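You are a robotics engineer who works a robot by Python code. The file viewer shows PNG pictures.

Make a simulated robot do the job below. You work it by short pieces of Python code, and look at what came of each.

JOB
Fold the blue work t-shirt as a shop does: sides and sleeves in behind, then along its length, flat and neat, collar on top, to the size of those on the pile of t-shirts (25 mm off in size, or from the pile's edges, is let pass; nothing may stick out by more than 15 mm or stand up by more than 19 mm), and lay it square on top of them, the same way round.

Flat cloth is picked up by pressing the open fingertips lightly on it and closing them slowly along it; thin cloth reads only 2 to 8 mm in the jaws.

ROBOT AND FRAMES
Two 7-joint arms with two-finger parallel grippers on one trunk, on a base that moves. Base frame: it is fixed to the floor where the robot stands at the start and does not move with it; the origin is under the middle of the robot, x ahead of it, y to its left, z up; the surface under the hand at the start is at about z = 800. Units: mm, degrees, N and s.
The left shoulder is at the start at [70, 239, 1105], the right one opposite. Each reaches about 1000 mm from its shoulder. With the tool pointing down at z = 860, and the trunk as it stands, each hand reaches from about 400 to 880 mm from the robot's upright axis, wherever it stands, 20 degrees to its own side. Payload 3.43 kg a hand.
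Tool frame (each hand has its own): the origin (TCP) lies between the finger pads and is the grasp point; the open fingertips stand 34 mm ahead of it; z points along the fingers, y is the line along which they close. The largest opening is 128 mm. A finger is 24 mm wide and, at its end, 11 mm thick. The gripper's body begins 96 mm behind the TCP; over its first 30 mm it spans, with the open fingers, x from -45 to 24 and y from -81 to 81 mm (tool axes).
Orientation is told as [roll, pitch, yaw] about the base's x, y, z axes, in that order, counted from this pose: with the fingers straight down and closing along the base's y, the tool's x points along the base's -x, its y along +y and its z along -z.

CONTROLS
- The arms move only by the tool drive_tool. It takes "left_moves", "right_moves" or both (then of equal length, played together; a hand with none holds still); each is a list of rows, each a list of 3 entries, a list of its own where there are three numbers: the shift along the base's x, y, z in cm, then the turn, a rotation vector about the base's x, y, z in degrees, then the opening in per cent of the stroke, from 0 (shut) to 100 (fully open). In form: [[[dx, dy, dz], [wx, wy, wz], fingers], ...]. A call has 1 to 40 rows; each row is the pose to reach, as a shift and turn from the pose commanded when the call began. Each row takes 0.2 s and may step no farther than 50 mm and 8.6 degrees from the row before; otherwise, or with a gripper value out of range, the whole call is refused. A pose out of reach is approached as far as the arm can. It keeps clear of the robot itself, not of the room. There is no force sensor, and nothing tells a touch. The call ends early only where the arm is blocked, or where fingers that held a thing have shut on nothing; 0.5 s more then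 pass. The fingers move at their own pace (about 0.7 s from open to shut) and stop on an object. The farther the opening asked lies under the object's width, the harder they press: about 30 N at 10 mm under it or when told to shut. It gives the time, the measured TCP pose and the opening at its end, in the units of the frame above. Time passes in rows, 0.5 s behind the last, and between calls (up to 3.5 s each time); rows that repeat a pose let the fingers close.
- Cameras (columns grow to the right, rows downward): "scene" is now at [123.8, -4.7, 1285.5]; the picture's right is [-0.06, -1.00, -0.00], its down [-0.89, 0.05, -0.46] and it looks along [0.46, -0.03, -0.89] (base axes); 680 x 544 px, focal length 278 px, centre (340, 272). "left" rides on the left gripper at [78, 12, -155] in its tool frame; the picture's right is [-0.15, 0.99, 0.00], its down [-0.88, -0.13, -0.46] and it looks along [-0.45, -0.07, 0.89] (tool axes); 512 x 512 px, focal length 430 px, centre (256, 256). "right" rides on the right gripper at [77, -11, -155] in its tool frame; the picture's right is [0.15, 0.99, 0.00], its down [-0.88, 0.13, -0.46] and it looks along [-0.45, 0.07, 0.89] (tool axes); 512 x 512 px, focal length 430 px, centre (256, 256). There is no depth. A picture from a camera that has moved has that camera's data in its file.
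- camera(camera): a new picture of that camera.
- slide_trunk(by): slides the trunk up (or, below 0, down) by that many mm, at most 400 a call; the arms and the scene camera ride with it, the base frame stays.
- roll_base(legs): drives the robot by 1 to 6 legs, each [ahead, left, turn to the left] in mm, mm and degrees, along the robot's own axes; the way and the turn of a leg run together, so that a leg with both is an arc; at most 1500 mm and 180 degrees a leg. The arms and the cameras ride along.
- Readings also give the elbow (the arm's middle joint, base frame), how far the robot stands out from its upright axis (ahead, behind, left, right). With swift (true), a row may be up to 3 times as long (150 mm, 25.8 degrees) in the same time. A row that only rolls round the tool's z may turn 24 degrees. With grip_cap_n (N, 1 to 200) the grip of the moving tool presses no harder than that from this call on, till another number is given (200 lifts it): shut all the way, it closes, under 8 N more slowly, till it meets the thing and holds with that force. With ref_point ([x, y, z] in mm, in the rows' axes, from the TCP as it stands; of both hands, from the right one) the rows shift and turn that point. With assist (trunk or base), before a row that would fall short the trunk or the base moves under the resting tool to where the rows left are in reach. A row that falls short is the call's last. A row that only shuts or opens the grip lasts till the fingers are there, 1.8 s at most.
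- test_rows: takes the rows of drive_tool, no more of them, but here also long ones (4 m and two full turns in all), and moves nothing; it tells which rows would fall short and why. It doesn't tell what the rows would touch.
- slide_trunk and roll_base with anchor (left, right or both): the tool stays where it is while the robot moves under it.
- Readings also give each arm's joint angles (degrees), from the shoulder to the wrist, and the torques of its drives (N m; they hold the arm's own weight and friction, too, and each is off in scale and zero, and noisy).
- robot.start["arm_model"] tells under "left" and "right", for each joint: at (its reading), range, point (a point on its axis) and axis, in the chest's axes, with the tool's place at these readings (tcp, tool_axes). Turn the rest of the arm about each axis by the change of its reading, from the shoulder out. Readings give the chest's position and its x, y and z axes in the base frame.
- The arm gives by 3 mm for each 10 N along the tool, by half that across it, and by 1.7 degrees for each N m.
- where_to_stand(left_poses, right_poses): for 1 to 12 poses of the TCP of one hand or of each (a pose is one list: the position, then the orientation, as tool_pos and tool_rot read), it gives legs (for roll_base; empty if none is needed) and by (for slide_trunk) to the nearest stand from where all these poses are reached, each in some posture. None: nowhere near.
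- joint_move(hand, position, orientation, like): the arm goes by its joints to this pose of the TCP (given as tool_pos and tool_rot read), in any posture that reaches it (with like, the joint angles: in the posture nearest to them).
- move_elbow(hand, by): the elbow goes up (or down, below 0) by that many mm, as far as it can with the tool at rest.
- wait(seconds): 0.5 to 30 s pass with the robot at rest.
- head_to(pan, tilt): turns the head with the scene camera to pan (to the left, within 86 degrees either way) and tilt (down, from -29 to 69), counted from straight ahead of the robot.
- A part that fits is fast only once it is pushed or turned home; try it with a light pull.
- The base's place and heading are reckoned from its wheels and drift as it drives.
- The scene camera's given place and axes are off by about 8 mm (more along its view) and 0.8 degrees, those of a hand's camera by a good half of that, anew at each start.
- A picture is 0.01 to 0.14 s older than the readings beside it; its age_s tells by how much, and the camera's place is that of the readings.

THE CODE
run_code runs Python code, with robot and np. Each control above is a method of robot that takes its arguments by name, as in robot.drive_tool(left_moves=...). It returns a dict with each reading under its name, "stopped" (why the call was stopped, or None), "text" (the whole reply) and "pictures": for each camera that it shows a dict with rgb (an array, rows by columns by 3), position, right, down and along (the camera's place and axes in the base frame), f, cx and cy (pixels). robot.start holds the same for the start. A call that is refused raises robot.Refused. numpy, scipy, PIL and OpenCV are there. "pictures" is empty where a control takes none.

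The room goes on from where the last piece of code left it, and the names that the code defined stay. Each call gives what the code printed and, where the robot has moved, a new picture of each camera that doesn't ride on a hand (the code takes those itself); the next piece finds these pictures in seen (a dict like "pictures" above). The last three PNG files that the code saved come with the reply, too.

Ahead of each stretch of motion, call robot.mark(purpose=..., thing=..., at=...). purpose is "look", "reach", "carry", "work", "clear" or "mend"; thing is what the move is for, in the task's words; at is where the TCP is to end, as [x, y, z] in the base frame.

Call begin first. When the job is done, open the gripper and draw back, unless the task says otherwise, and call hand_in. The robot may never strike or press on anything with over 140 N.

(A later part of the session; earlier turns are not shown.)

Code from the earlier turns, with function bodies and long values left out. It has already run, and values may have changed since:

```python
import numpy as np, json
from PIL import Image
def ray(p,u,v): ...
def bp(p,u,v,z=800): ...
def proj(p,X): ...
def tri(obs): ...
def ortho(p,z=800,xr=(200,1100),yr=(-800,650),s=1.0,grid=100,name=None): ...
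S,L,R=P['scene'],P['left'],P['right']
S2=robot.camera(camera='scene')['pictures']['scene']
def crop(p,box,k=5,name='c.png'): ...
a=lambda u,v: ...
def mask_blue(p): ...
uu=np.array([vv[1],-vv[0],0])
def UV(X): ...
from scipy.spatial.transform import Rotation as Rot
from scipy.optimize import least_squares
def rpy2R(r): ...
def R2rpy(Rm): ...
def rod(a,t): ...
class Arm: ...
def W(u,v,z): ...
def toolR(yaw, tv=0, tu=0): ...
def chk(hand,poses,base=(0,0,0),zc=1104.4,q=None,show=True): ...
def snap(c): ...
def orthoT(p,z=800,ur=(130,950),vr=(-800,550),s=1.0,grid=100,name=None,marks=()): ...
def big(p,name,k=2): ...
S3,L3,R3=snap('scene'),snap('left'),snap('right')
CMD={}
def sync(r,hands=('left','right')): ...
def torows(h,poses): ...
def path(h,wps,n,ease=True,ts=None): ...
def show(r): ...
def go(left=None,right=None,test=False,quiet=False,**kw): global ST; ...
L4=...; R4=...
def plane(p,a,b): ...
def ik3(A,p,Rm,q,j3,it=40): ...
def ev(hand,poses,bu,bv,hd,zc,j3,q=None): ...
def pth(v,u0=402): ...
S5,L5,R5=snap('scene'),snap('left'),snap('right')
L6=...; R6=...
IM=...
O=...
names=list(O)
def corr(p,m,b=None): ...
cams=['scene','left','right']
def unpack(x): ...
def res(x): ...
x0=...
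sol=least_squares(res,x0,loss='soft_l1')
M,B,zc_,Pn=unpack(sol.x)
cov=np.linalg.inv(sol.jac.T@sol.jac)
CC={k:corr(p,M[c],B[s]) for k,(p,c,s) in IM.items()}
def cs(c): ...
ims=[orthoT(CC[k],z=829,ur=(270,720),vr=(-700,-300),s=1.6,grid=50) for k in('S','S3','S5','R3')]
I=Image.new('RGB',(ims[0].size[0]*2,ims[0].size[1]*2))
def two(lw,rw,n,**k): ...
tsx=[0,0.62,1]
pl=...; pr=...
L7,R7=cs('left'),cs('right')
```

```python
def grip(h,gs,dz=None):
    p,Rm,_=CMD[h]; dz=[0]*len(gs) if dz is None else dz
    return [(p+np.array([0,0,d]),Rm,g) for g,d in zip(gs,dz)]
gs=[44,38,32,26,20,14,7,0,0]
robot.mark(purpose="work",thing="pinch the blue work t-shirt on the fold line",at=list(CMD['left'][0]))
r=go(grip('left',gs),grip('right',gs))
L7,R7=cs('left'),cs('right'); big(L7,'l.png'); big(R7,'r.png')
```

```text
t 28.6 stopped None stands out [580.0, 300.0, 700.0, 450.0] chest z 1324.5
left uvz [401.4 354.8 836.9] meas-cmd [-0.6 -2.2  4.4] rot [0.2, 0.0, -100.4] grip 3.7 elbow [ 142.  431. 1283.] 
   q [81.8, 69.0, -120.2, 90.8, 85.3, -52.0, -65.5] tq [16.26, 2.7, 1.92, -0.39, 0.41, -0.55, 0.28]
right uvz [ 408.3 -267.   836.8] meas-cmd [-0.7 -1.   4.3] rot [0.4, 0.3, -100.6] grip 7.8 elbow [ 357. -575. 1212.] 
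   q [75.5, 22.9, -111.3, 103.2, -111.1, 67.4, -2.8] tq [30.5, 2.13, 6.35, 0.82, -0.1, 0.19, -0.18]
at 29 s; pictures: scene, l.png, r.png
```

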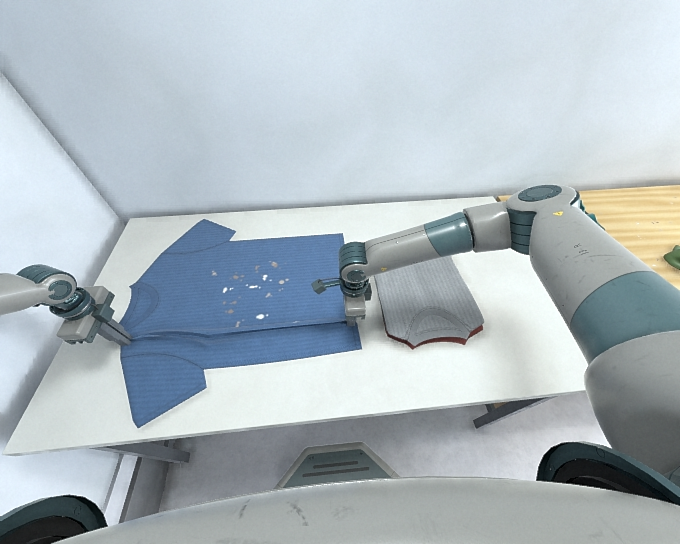

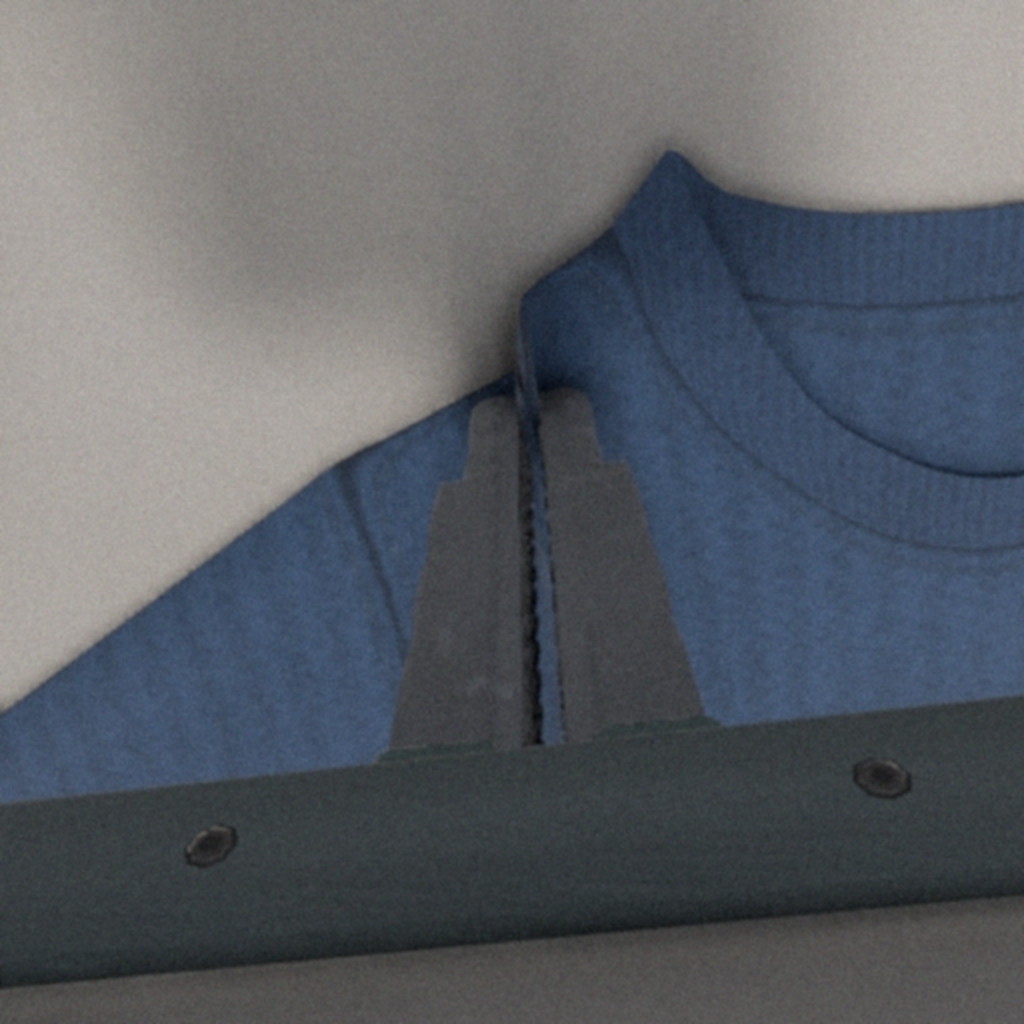

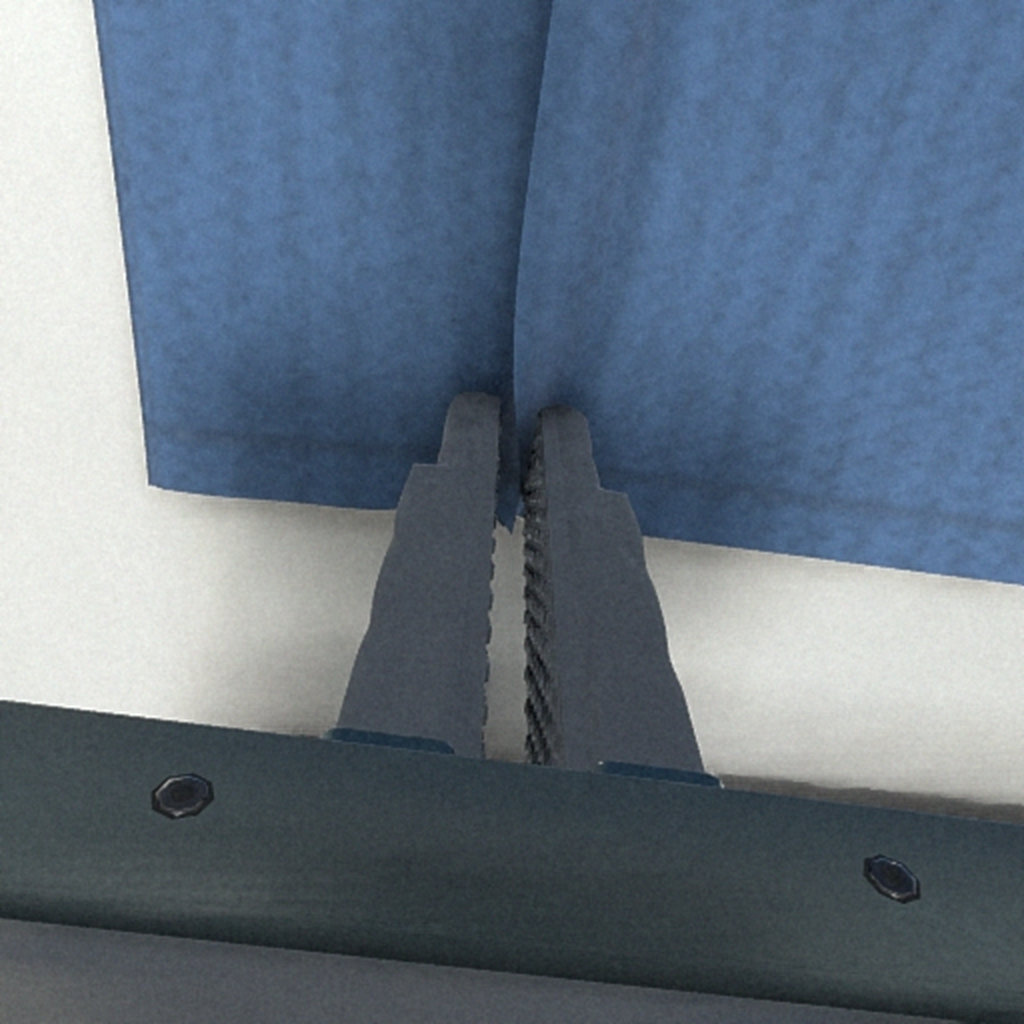

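```python
def both(u,z,tv=0,g=0,sp=2,du=0,tu=0):
    return (W(u-3+du,357+sp,z),toolR(-90,tv,tu),g),(W(u+3,-266-sp,z),toolR(-90,tv),g)
wp=[both(405,1000),both(415,1200,5),both(425,1385,15),both(660,1106),both(390,850,25)]
go([w[0] for w in wp],[w[1] for w in wp],test=True)
for h,i in(('left',0),('right',1)):
  for j3 in(-110,-122):
    o=ev(h,[w[i][:2] for w in wp],-98,-195,0,1324,j3); print(h,j3,[(round(x[0]),round(x[1]),int(x[2]),round(x[3])) for x in o])
w=both(407,1080)
pl,pr=two([w[0]],[w[1]],12)
robot.mark(purpose="work",thing="lift the blue work t-shirt by its fold line",at=list(wp[2][0][0]))
r=go(pl,pr)
S8,L8,R8=cs('scene'),cs('left'),cs('right'); big(S8,'s.png'); big(L8,'l.png'); big(R8,'r.png')
```

```text
every row is in reach
left -110 [(0, 37, 3, 456), (0, 20, 6, 458), (0, 11, 6, 442), (0, 26, 4, 273), (0, 37, 3, 464)]
left -122 [(0, 25, 3, 455), (0, 23, 6, 456), (0, 15, 6, 438), (0, 25, 3, 269), (0, 25, 3, 463)]
right -110 [(0, 30, 4, -586), (0, 29, 4, -587), (0, 30, 1, -578), (0, 31, 2, -466), (0, 16, 5, -589)]
right -122 [(0, 25, 3, -560), (0, 25, 3, -561), (0, 21, 1, -554), (0, 25, 3, -453), (0, 19, 5, -562)]
t 31.5 stopped None stands out [580.0, 300.0, 730.0, 480.0] chest z 1323.5
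left uvz [ 403.   357.5 1081.9] meas-cmd [-1.  -1.5  1.9] rot [0.0, 0.0, -100.4] grip 3.7 elbow [  76.  457. 1343.] 
   q [105.4, 79.1, -108.6, 102.7, 91.9, -85.8, -66.8] tq [17.71, -5.85, 6.88, -1.96, 0.13, -0.58, 0.14]
right uvz [ 408.8 -269.4 1080.8] meas-cmd [-1.2 -1.4  0.8] rot [0.2, 0.1, -100.6] grip 4.4 elbow [ 360. -604. 1367.] 
   q [97.0, 27.2, -99.5, 116.0, -87.6, 81.4, -1.8] tq [37.07, 1.68, 10.64, -0.67, 0.06, 0.19, -0.15]
at 32 s; pictures: scene, s.png, l.png, r.png
```

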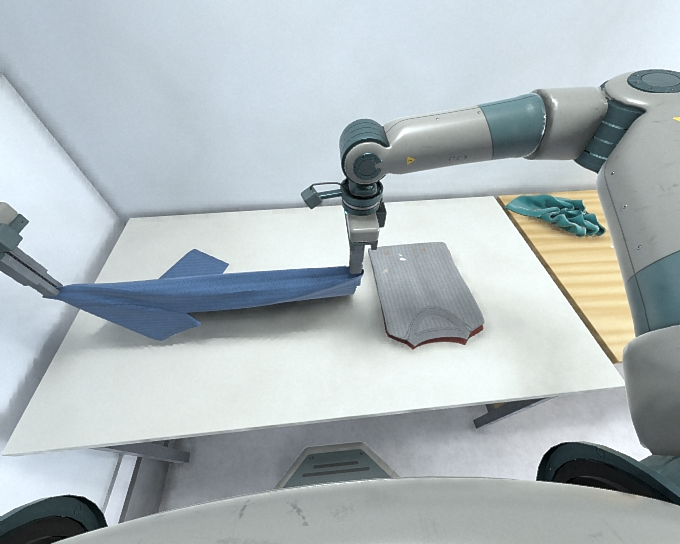

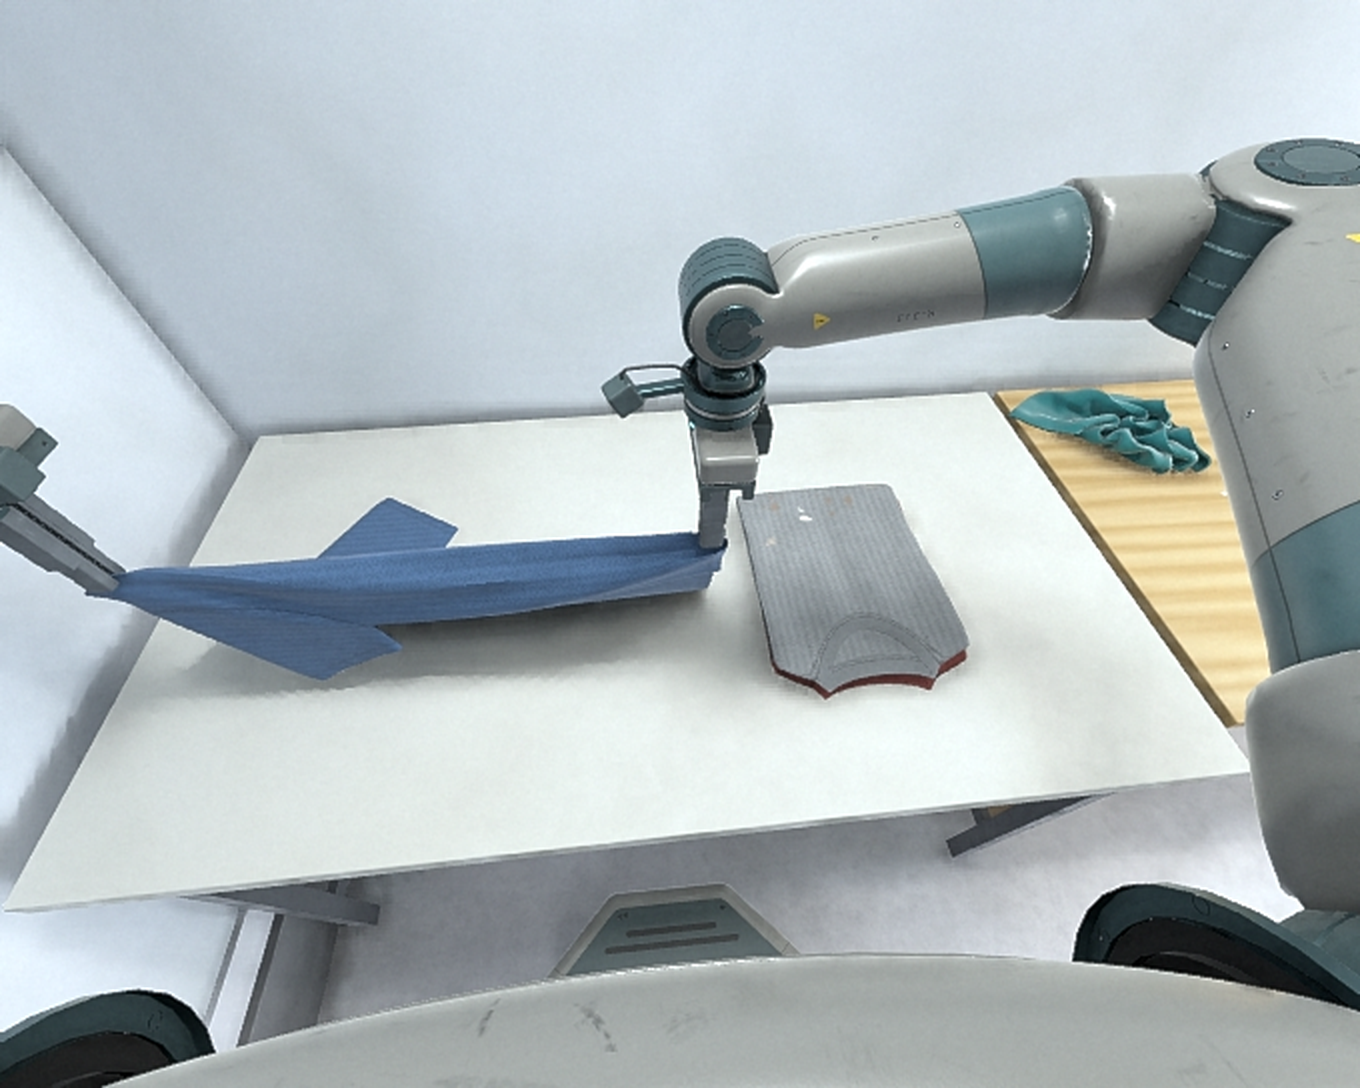

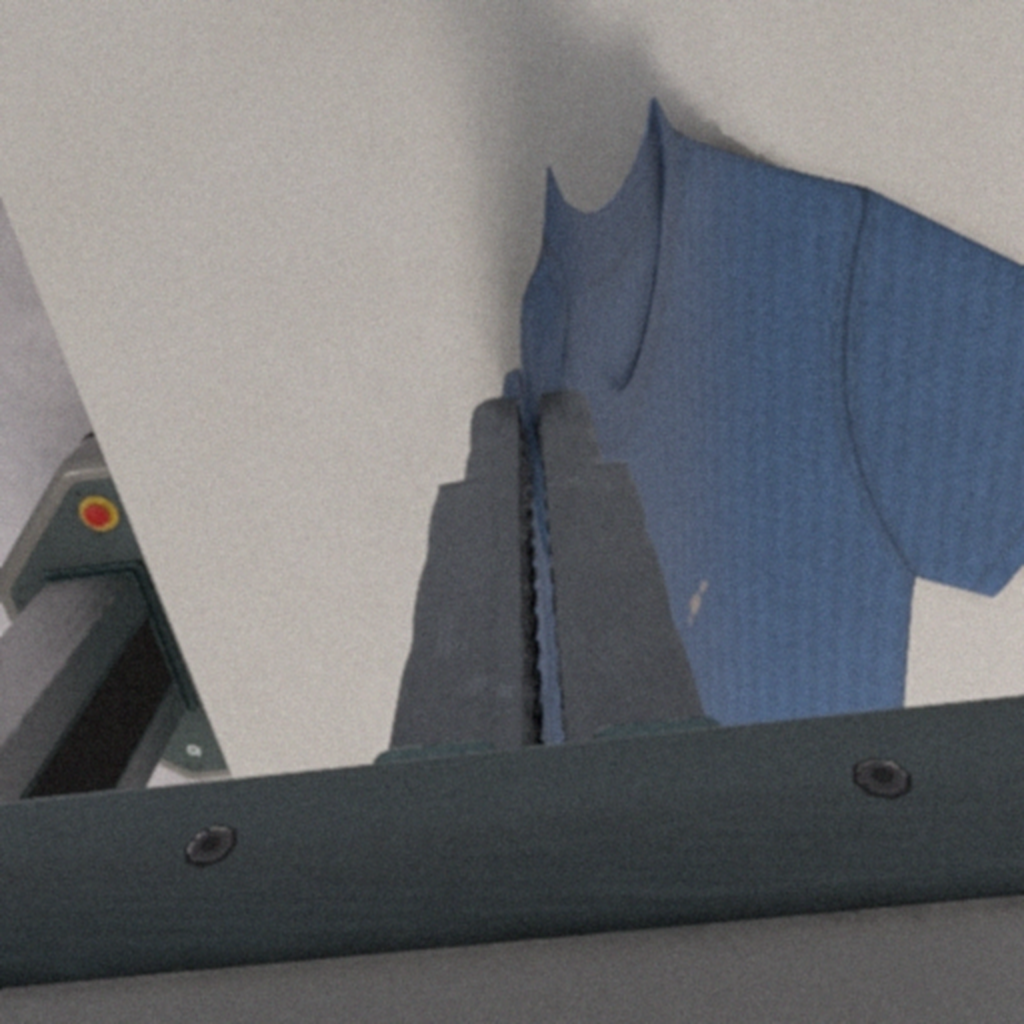

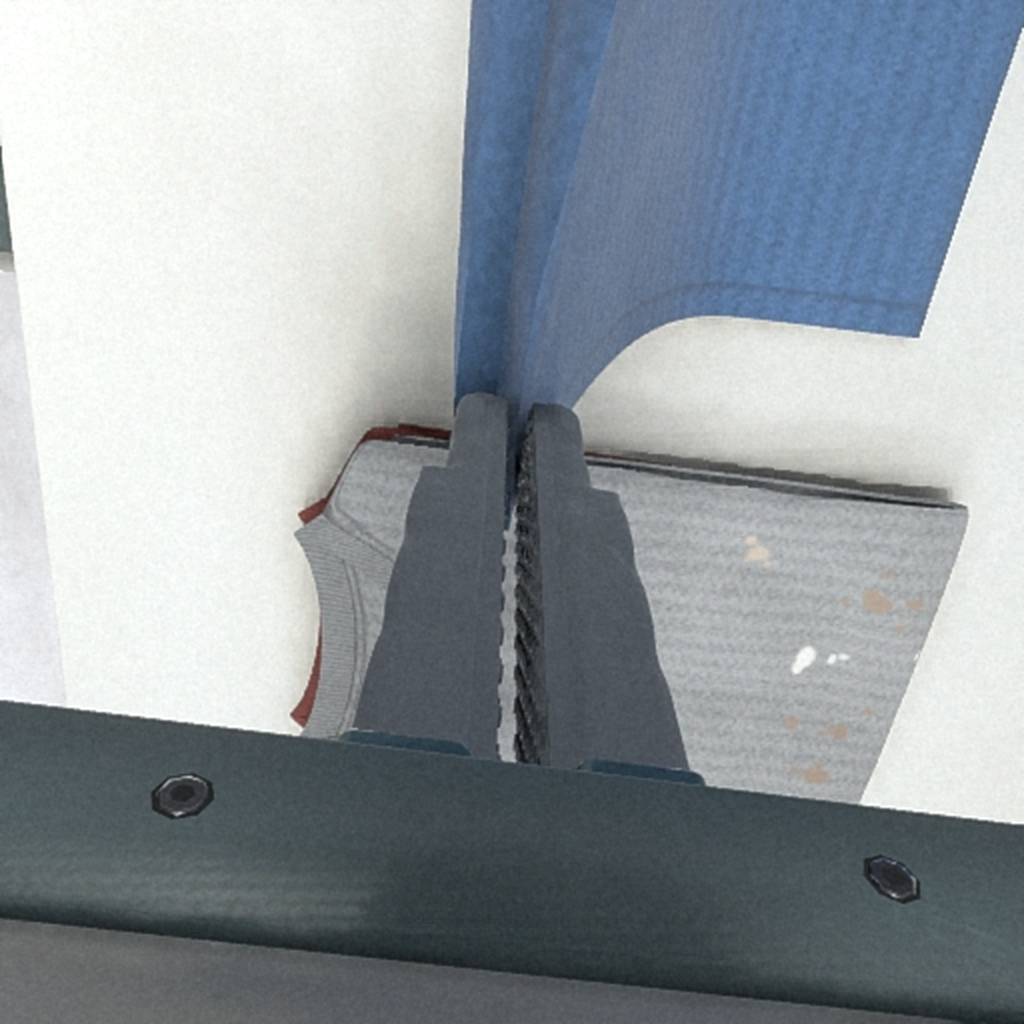

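```python
w1,w2=both(410,1230,6),both(408,1378,15)
pl,pr=two([w1[0],w2[0]],[w1[1],w2[1]],16)
t=go(pl,pr,test=True)
if 'short' not in t['text']:
    robot.mark(purpose="work",thing="lift the blue work t-shirt by its fold line",at=list(w2[0][0]))
    r=go(pl,pr)
    S9,L9,R9=cs('scene'),cs('left'),cs('right'); big(S9,'s.png'); big(L9,'l.png'); big(R9,'r.png')
```

```text
every row is in reach
t 36.7 stopped None stands out [550.0, 300.0, 720.0, 470.0] chest z 1324.2
left uvz [ 404.4  357.4 1379.8] meas-cmd [-0.6 -1.6  1.8] rot [15.0, -0.2, -100.5] grip 3.7 elbow [  77.  447. 1416.] 
   q [130.4, 74.9, -93.6, 96.2, 99.1, -109.8, -67.2] tq [15.39, -13.81, 4.28, -2.71, -0.01, -0.13, 0.14]
right uvz [ 409.9 -269.1 1378.7] meas-cmd [-1.1 -1.1  0.7] rot [15.1, -0.1, -100.6] grip 4.4 elbow [ 298. -600. 1543.] 
   q [122.9, 26.6, -84.6, 109.6, -70.6, 97.0, -5.0] tq [32.82, 0.65, 10.2, -5.33, -0.2, 0.14, -0.15]
at 37 s; pictures: scene, s.png, l.png, r.png
```

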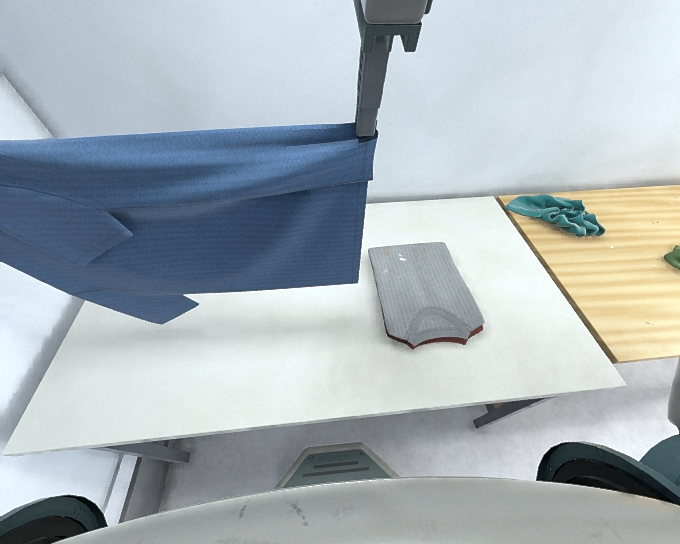

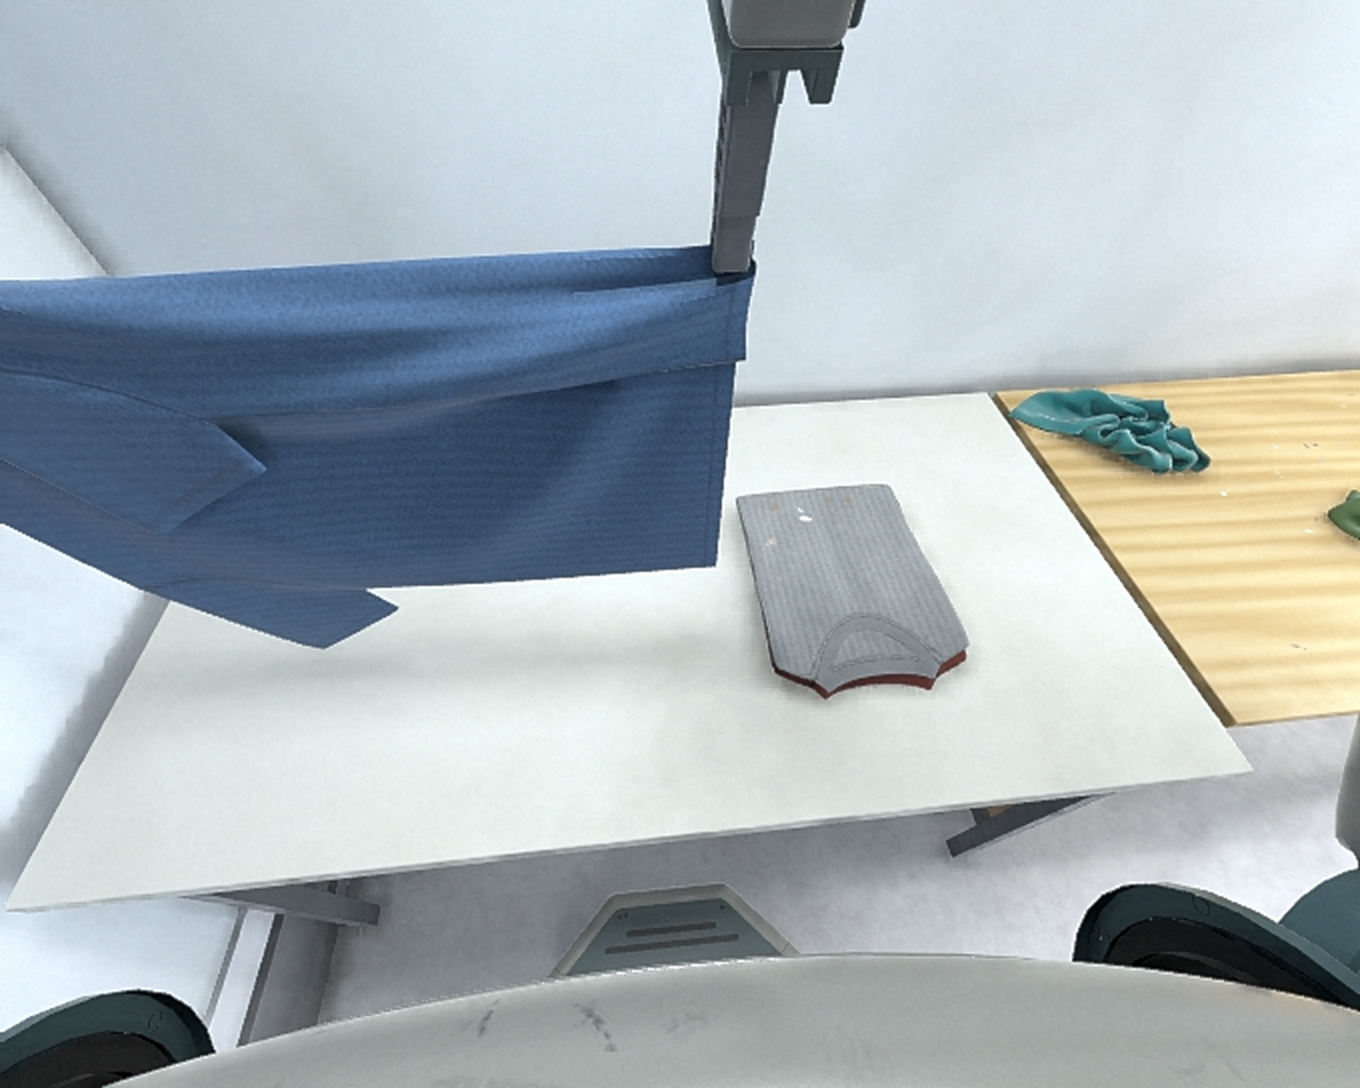

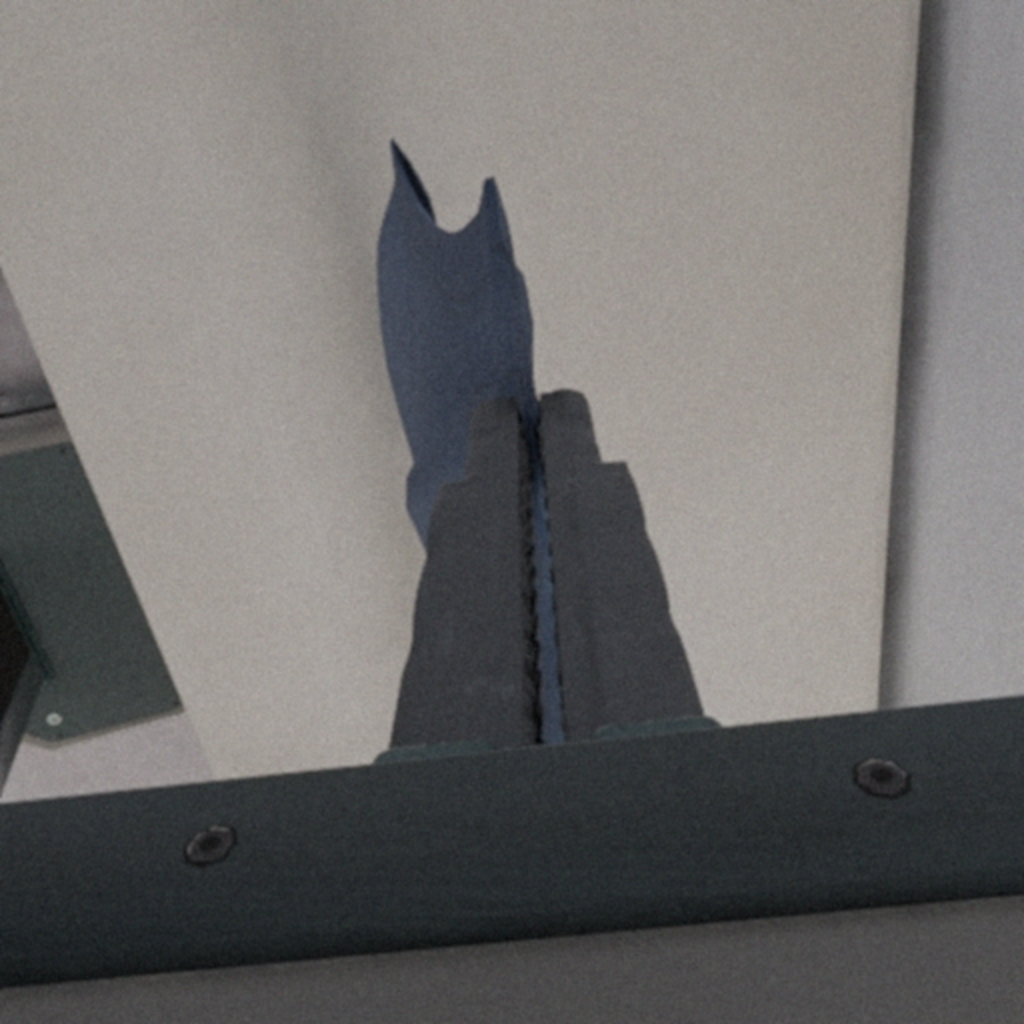

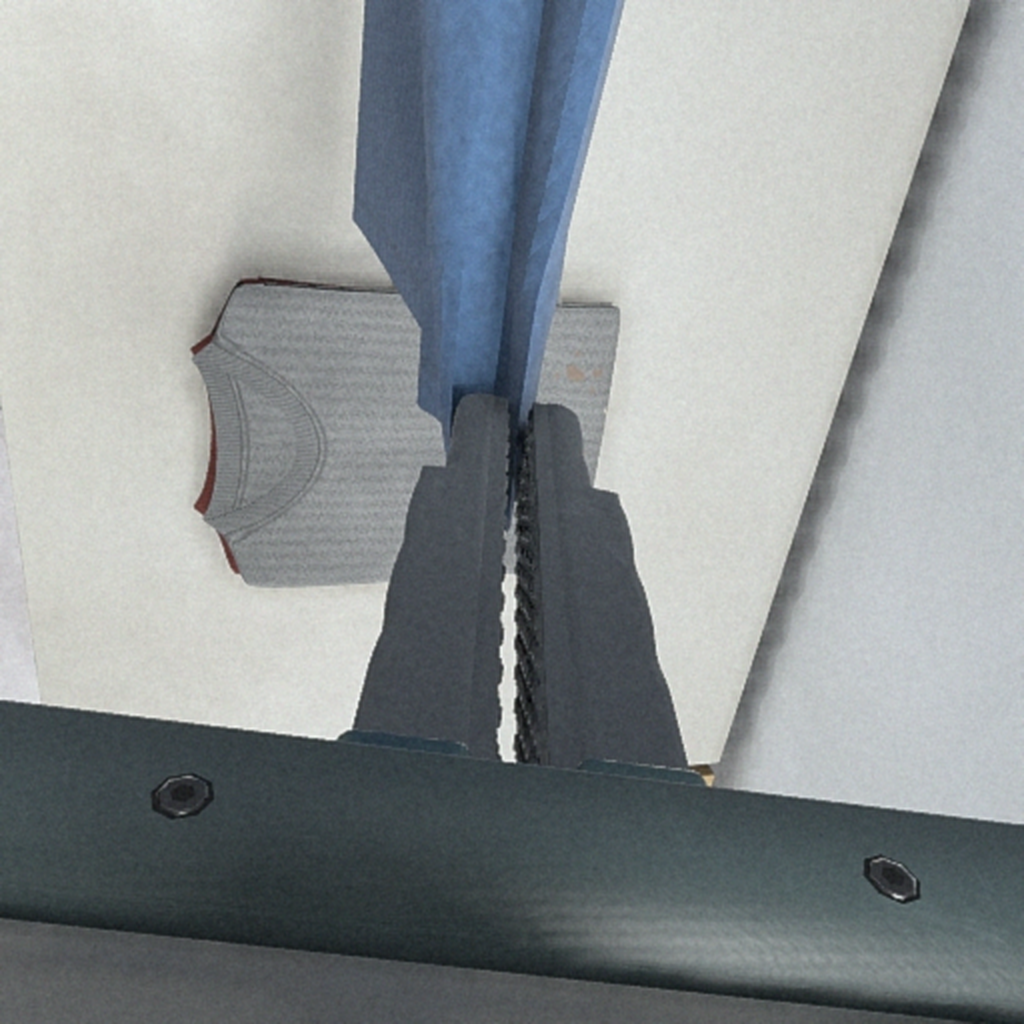

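```python
def onu(p,u_,v_,U):
    o,d=ray(p,u_,v_); return o+d*(U-o@uu)/(d@uu)
for nm,px in {'Ctip':(325,648),'Chem':(716,566),'Atip':(168,530),'Ahem':(746,359),'Carmpit':(365,590)}.items():
    X=onu(S9,px[0]/2,px[1]/2,410); print(nm,UV(X).round(),X[2].round())
def tip(u,v,h,yaw=-90,tv=0,tu=0,g=0):
    Rm=toolR(yaw,tv,tu); return (W(u,v,800+h)-34*Rm[:,2],Rm,g)
def bt(u,h,tv=15,g=0,vl=359,vr=-268,du=0): return tip(u+du,vl,h,tv=tv,g=g),tip(u-du,vr,h,tv=tv,g=g)
ws=[bt(372,530,17),bt(376,512,17),bt(420,472),bt(502,385),bt(548,348),bt(648,256)]
pl1,pr1=two([ws[0][0]],[ws[0][1]],5)
save={h:list(CMD[h]) for h in CMD}; CMD['left']=list(pl1[-1]); CMD['right']=list(pr1[-1])
pl2,pr2=two([w[0] for w in ws[1:]],[w[1] for w in ws[1:]],22); CMD.update(save)
t=go(pl1+pl2,pr1+pr2,test=True)
```

```text
Ctip [410. 232.] 864.0
Chem [ 410. -278.] 990.0
Atip [410. 260.] 1110.0
Ahem [ 410. -287.] 1269.0
Carmpit [410. 127.] 989.0
every row is in reach
at 37 s; pictures: scene
```

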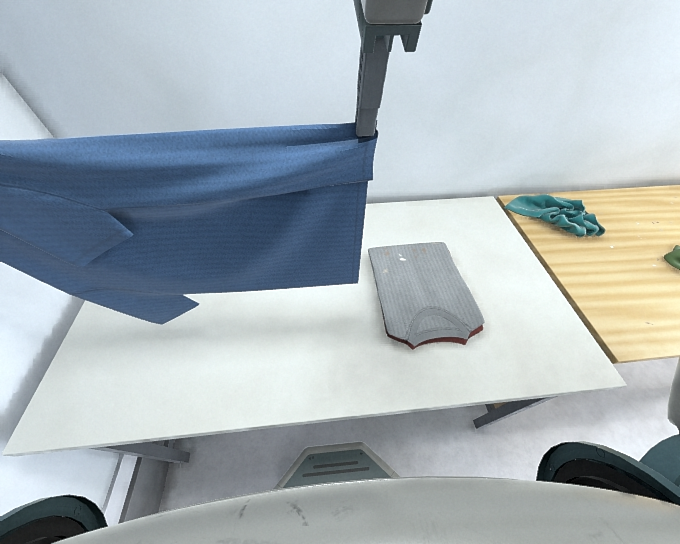

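```python
robot.mark(purpose="work",thing="lay the far side and sleeve of the blue work t-shirt face down",at=list(pl2[-1][0]))
r=go(pl1+[pl1[-1]]+pl2,pr1+[pr1[-1]]+pr2)
S10,L10,R10=cs('scene'),cs('left'),cs('right'); big(S10,'s.png'); big(L10,'l.png'); big(R10,'r.png')
```

```text
t 43.3 stopped None stands out [780.0, 300.0, 660.0, 430.0] chest z 1324.5
left uvz [ 637.6  357.  1090.4] meas-cmd [-1.6 -2.   1.6] rot [15.0, 0.1, -100.5] grip 3.7 elbow [ 235.  377. 1354.] 
   q [98.0, 55.4, -105.3, 65.7, 94.9, -69.0, -80.0] tq [26.45, -1.65, 5.5, -2.36, -0.04, 0.0, 0.06]
right uvz [ 637.6 -270.  1089.2] meas-cmd [-1.6 -2.   0.4] rot [14.9, 0.0, -100.5] grip 4.4 elbow [ 379. -549. 1358.] 
   q [95.4, 19.4, -99.7, 81.2, -97.4, 75.7, -26.6] tq [43.62, 0.47, 10.93, -2.24, -0.37, -0.08, -0.09]
at 44 s; pictures: scene, s.png, l.png, r.png
```

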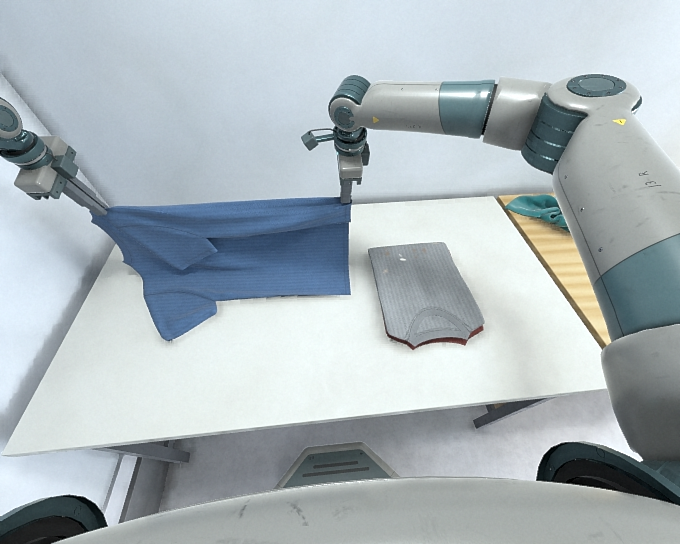

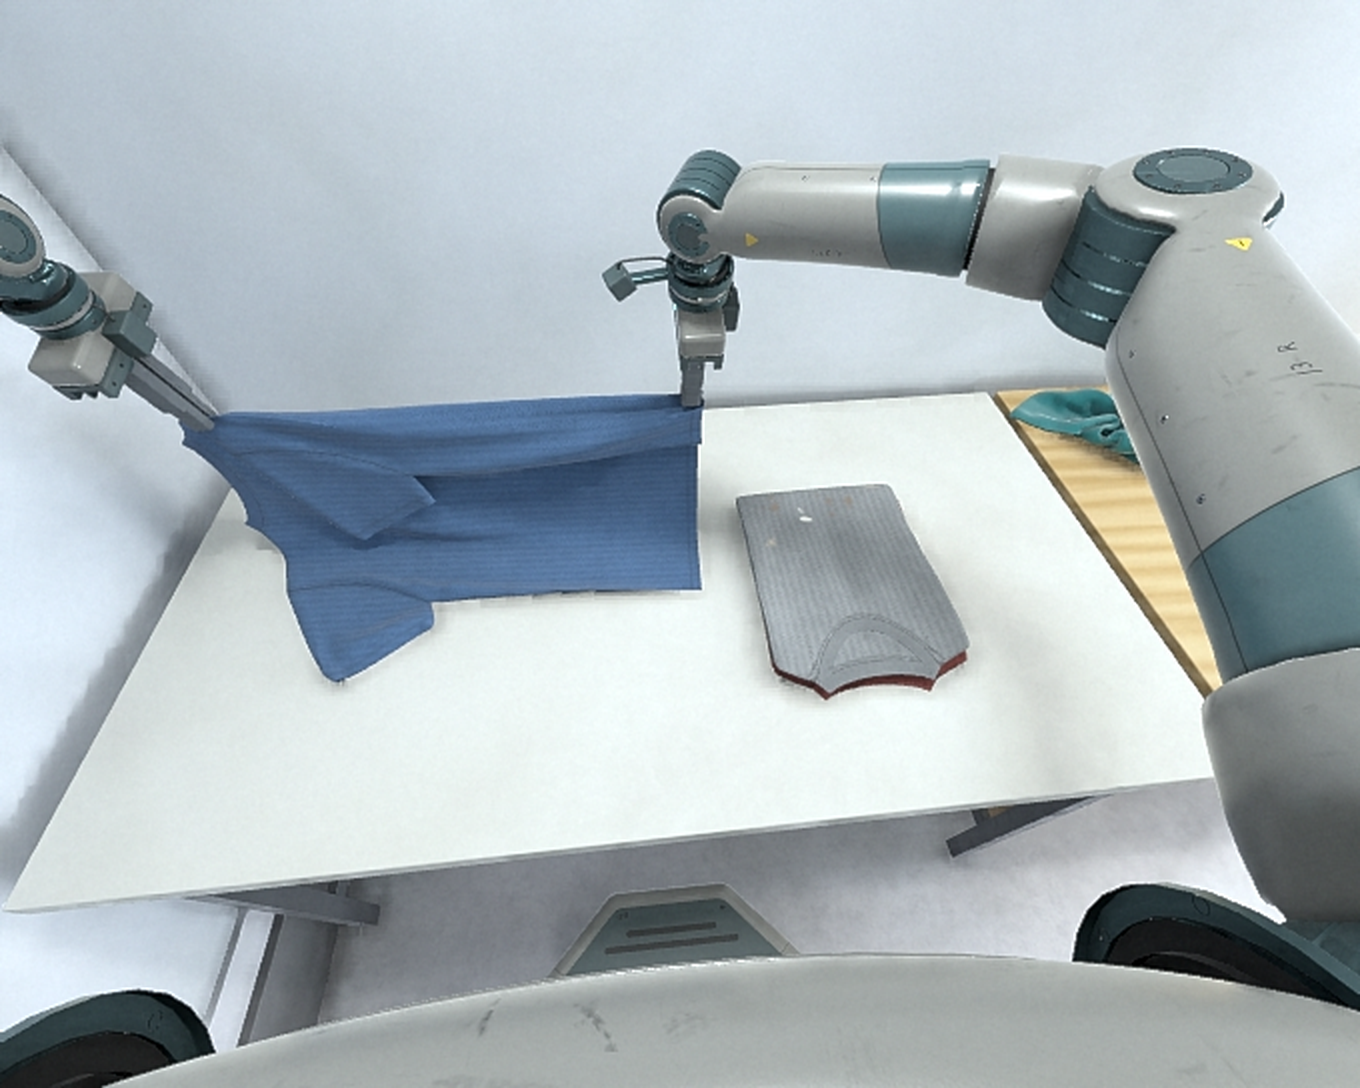

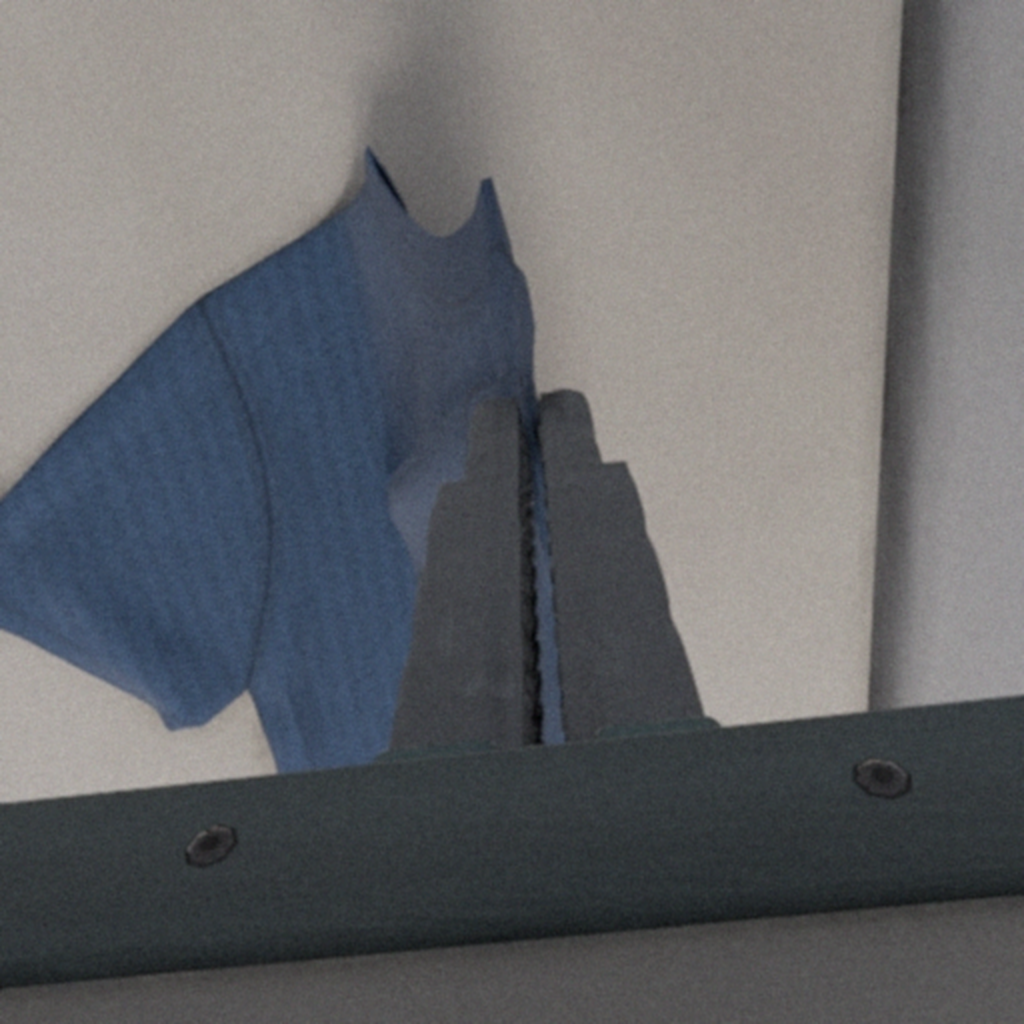

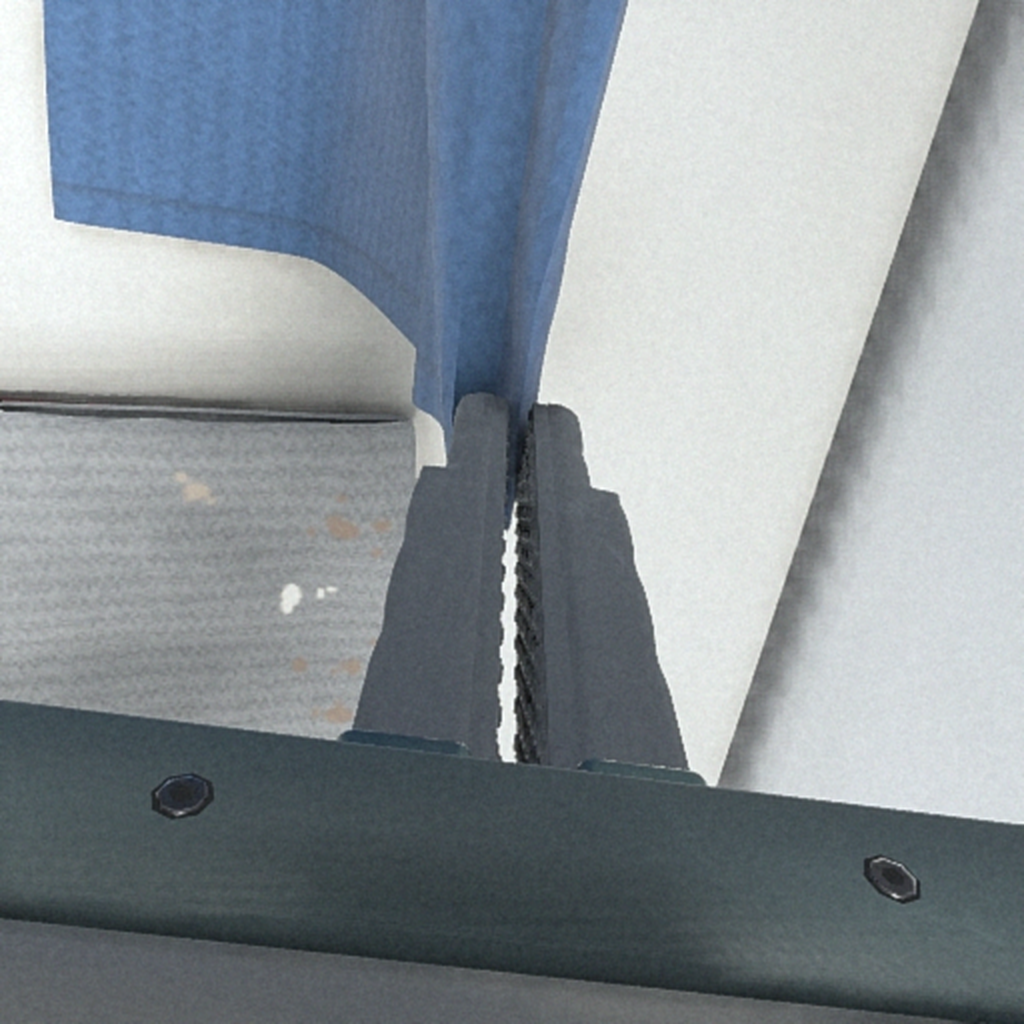

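```python
crop(S10,(110,240,370,360),6,'c1.png')
orthoT(S10,z=802,ur=(330,720),vr=(-350,450),s=1.8,grid=50,name='o.png')
a=orthoT(L10,z=802,ur=(330,720),vr=(50,450),s=2,grid=50); b=orthoT(R10,z=802,ur=(330,720),vr=(-400,-100),s=2,grid=50)
I=Image.new('RGB',(1400,780)); I.paste(a,(0,0)); I.paste(b,(800,0)); I.save('l.png')
```

```text
at 44 s; pictures: c1.png, o.png, l.png
```

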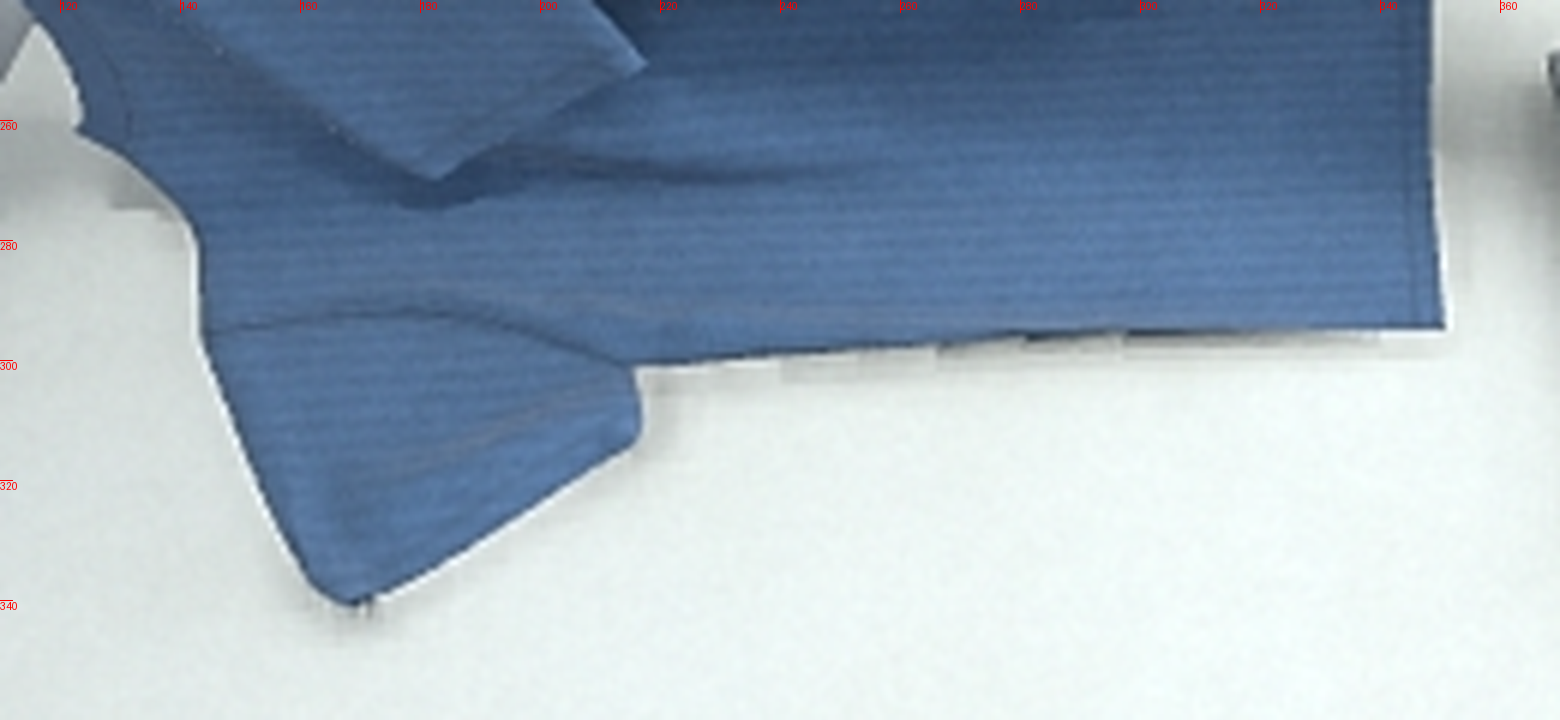

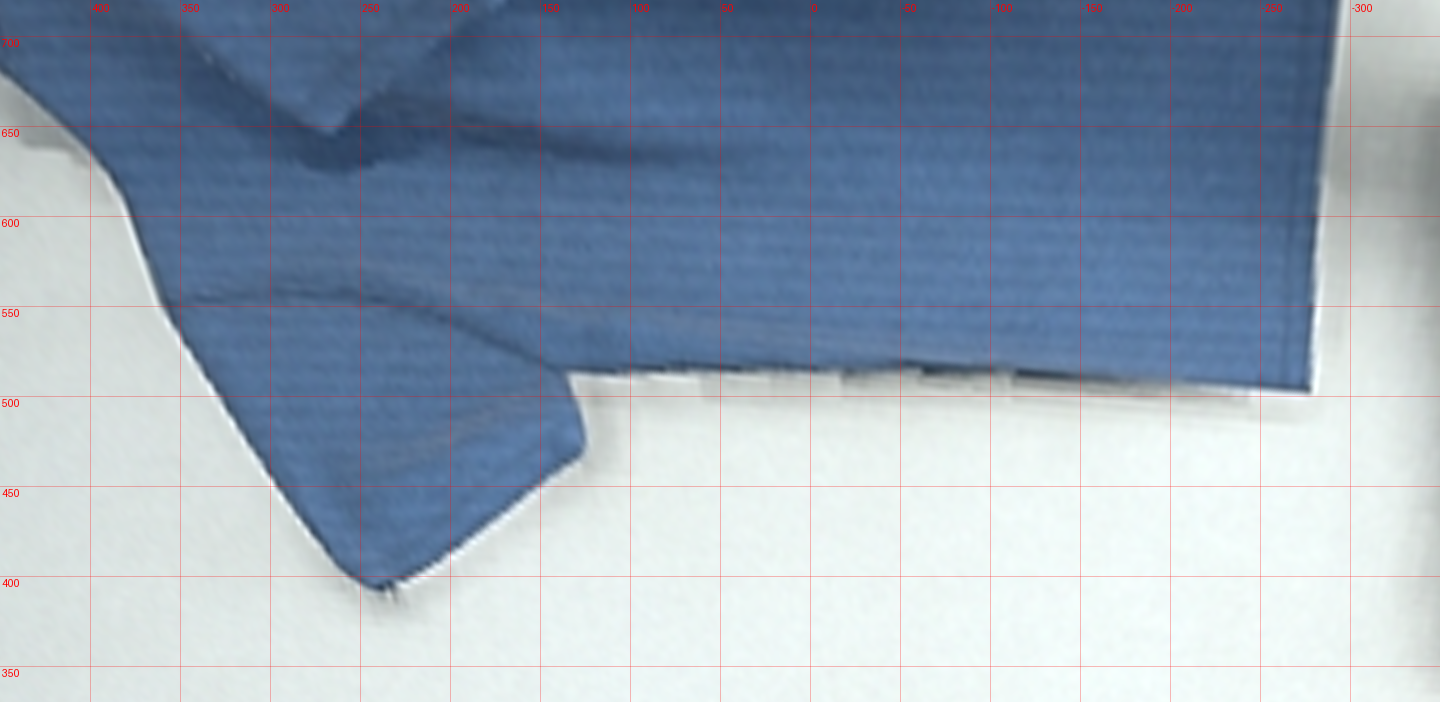

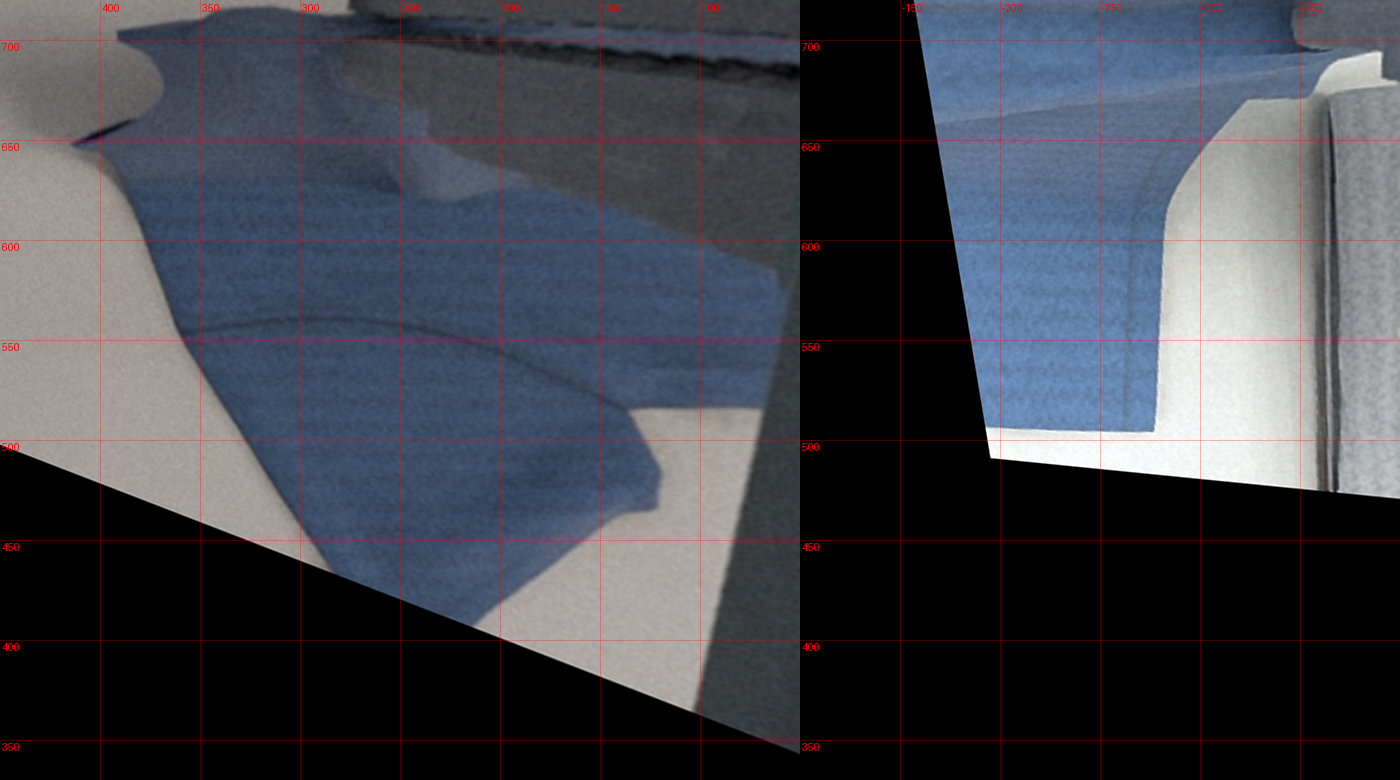

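```python
ws=[bt(600,208,15,du=1),bt(523,113,17,du=4),bt(465,74,20,du=6),bt(408,36,24,du=6)]
pl,pr=two([w[0] for w in ws],[w[1] for w in ws],22)
fin=bt(358,10,28,du=6)
t=go(pl+[fin[0]],pr+[fin[1]],test=True)
if 'short' not in t['text']:
    robot.mark(purpose="work",thing="fold the body of the blue work t-shirt over its sides",at=list(fin[0][0]))
    r=go(pl,pr)
    S11,L11,R11=cs('scene'),cs('left'),cs('right'); big(L11,'l.png'); big(R11,'r.png')
    orthoT(S11,z=808,ur=(280,720),vr=(-350,450),s=1.8,grid=50,name='o.png')
```

```text
every row is in reach
t 49.3 stopped None stands out [540.0, 300.0, 730.0, 460.0] chest z 1324.7
left uvz [399.  357.4 868.6] meas-cmd [-1.2 -1.6  1.5] rot [24.0, 0.0, -100.4] grip 3.7 elbow [  51.  462. 1290.] 
   q [75.5, 81.8, -113.9, 106.4, 54.0, -35.1, -44.7] tq [13.57, 6.99, 4.43, -0.01, -0.03, -0.02, 0.15]
right uvz [ 386.1 -269.6  868. ] meas-cmd [-2.  -1.6  0.9] rot [23.8, -0.2, -100.4] grip 4.4 elbow [ 352. -581. 1202.] 
   q [74.4, 23.6, -115.5, 122.3, -143.7, 80.7, 22.1] tq [31.7, 0.77, 8.56, 4.0, -0.23, 0.25, -0.15]
at 49 s; pictures: scene, l.png, r.png, o.png
```

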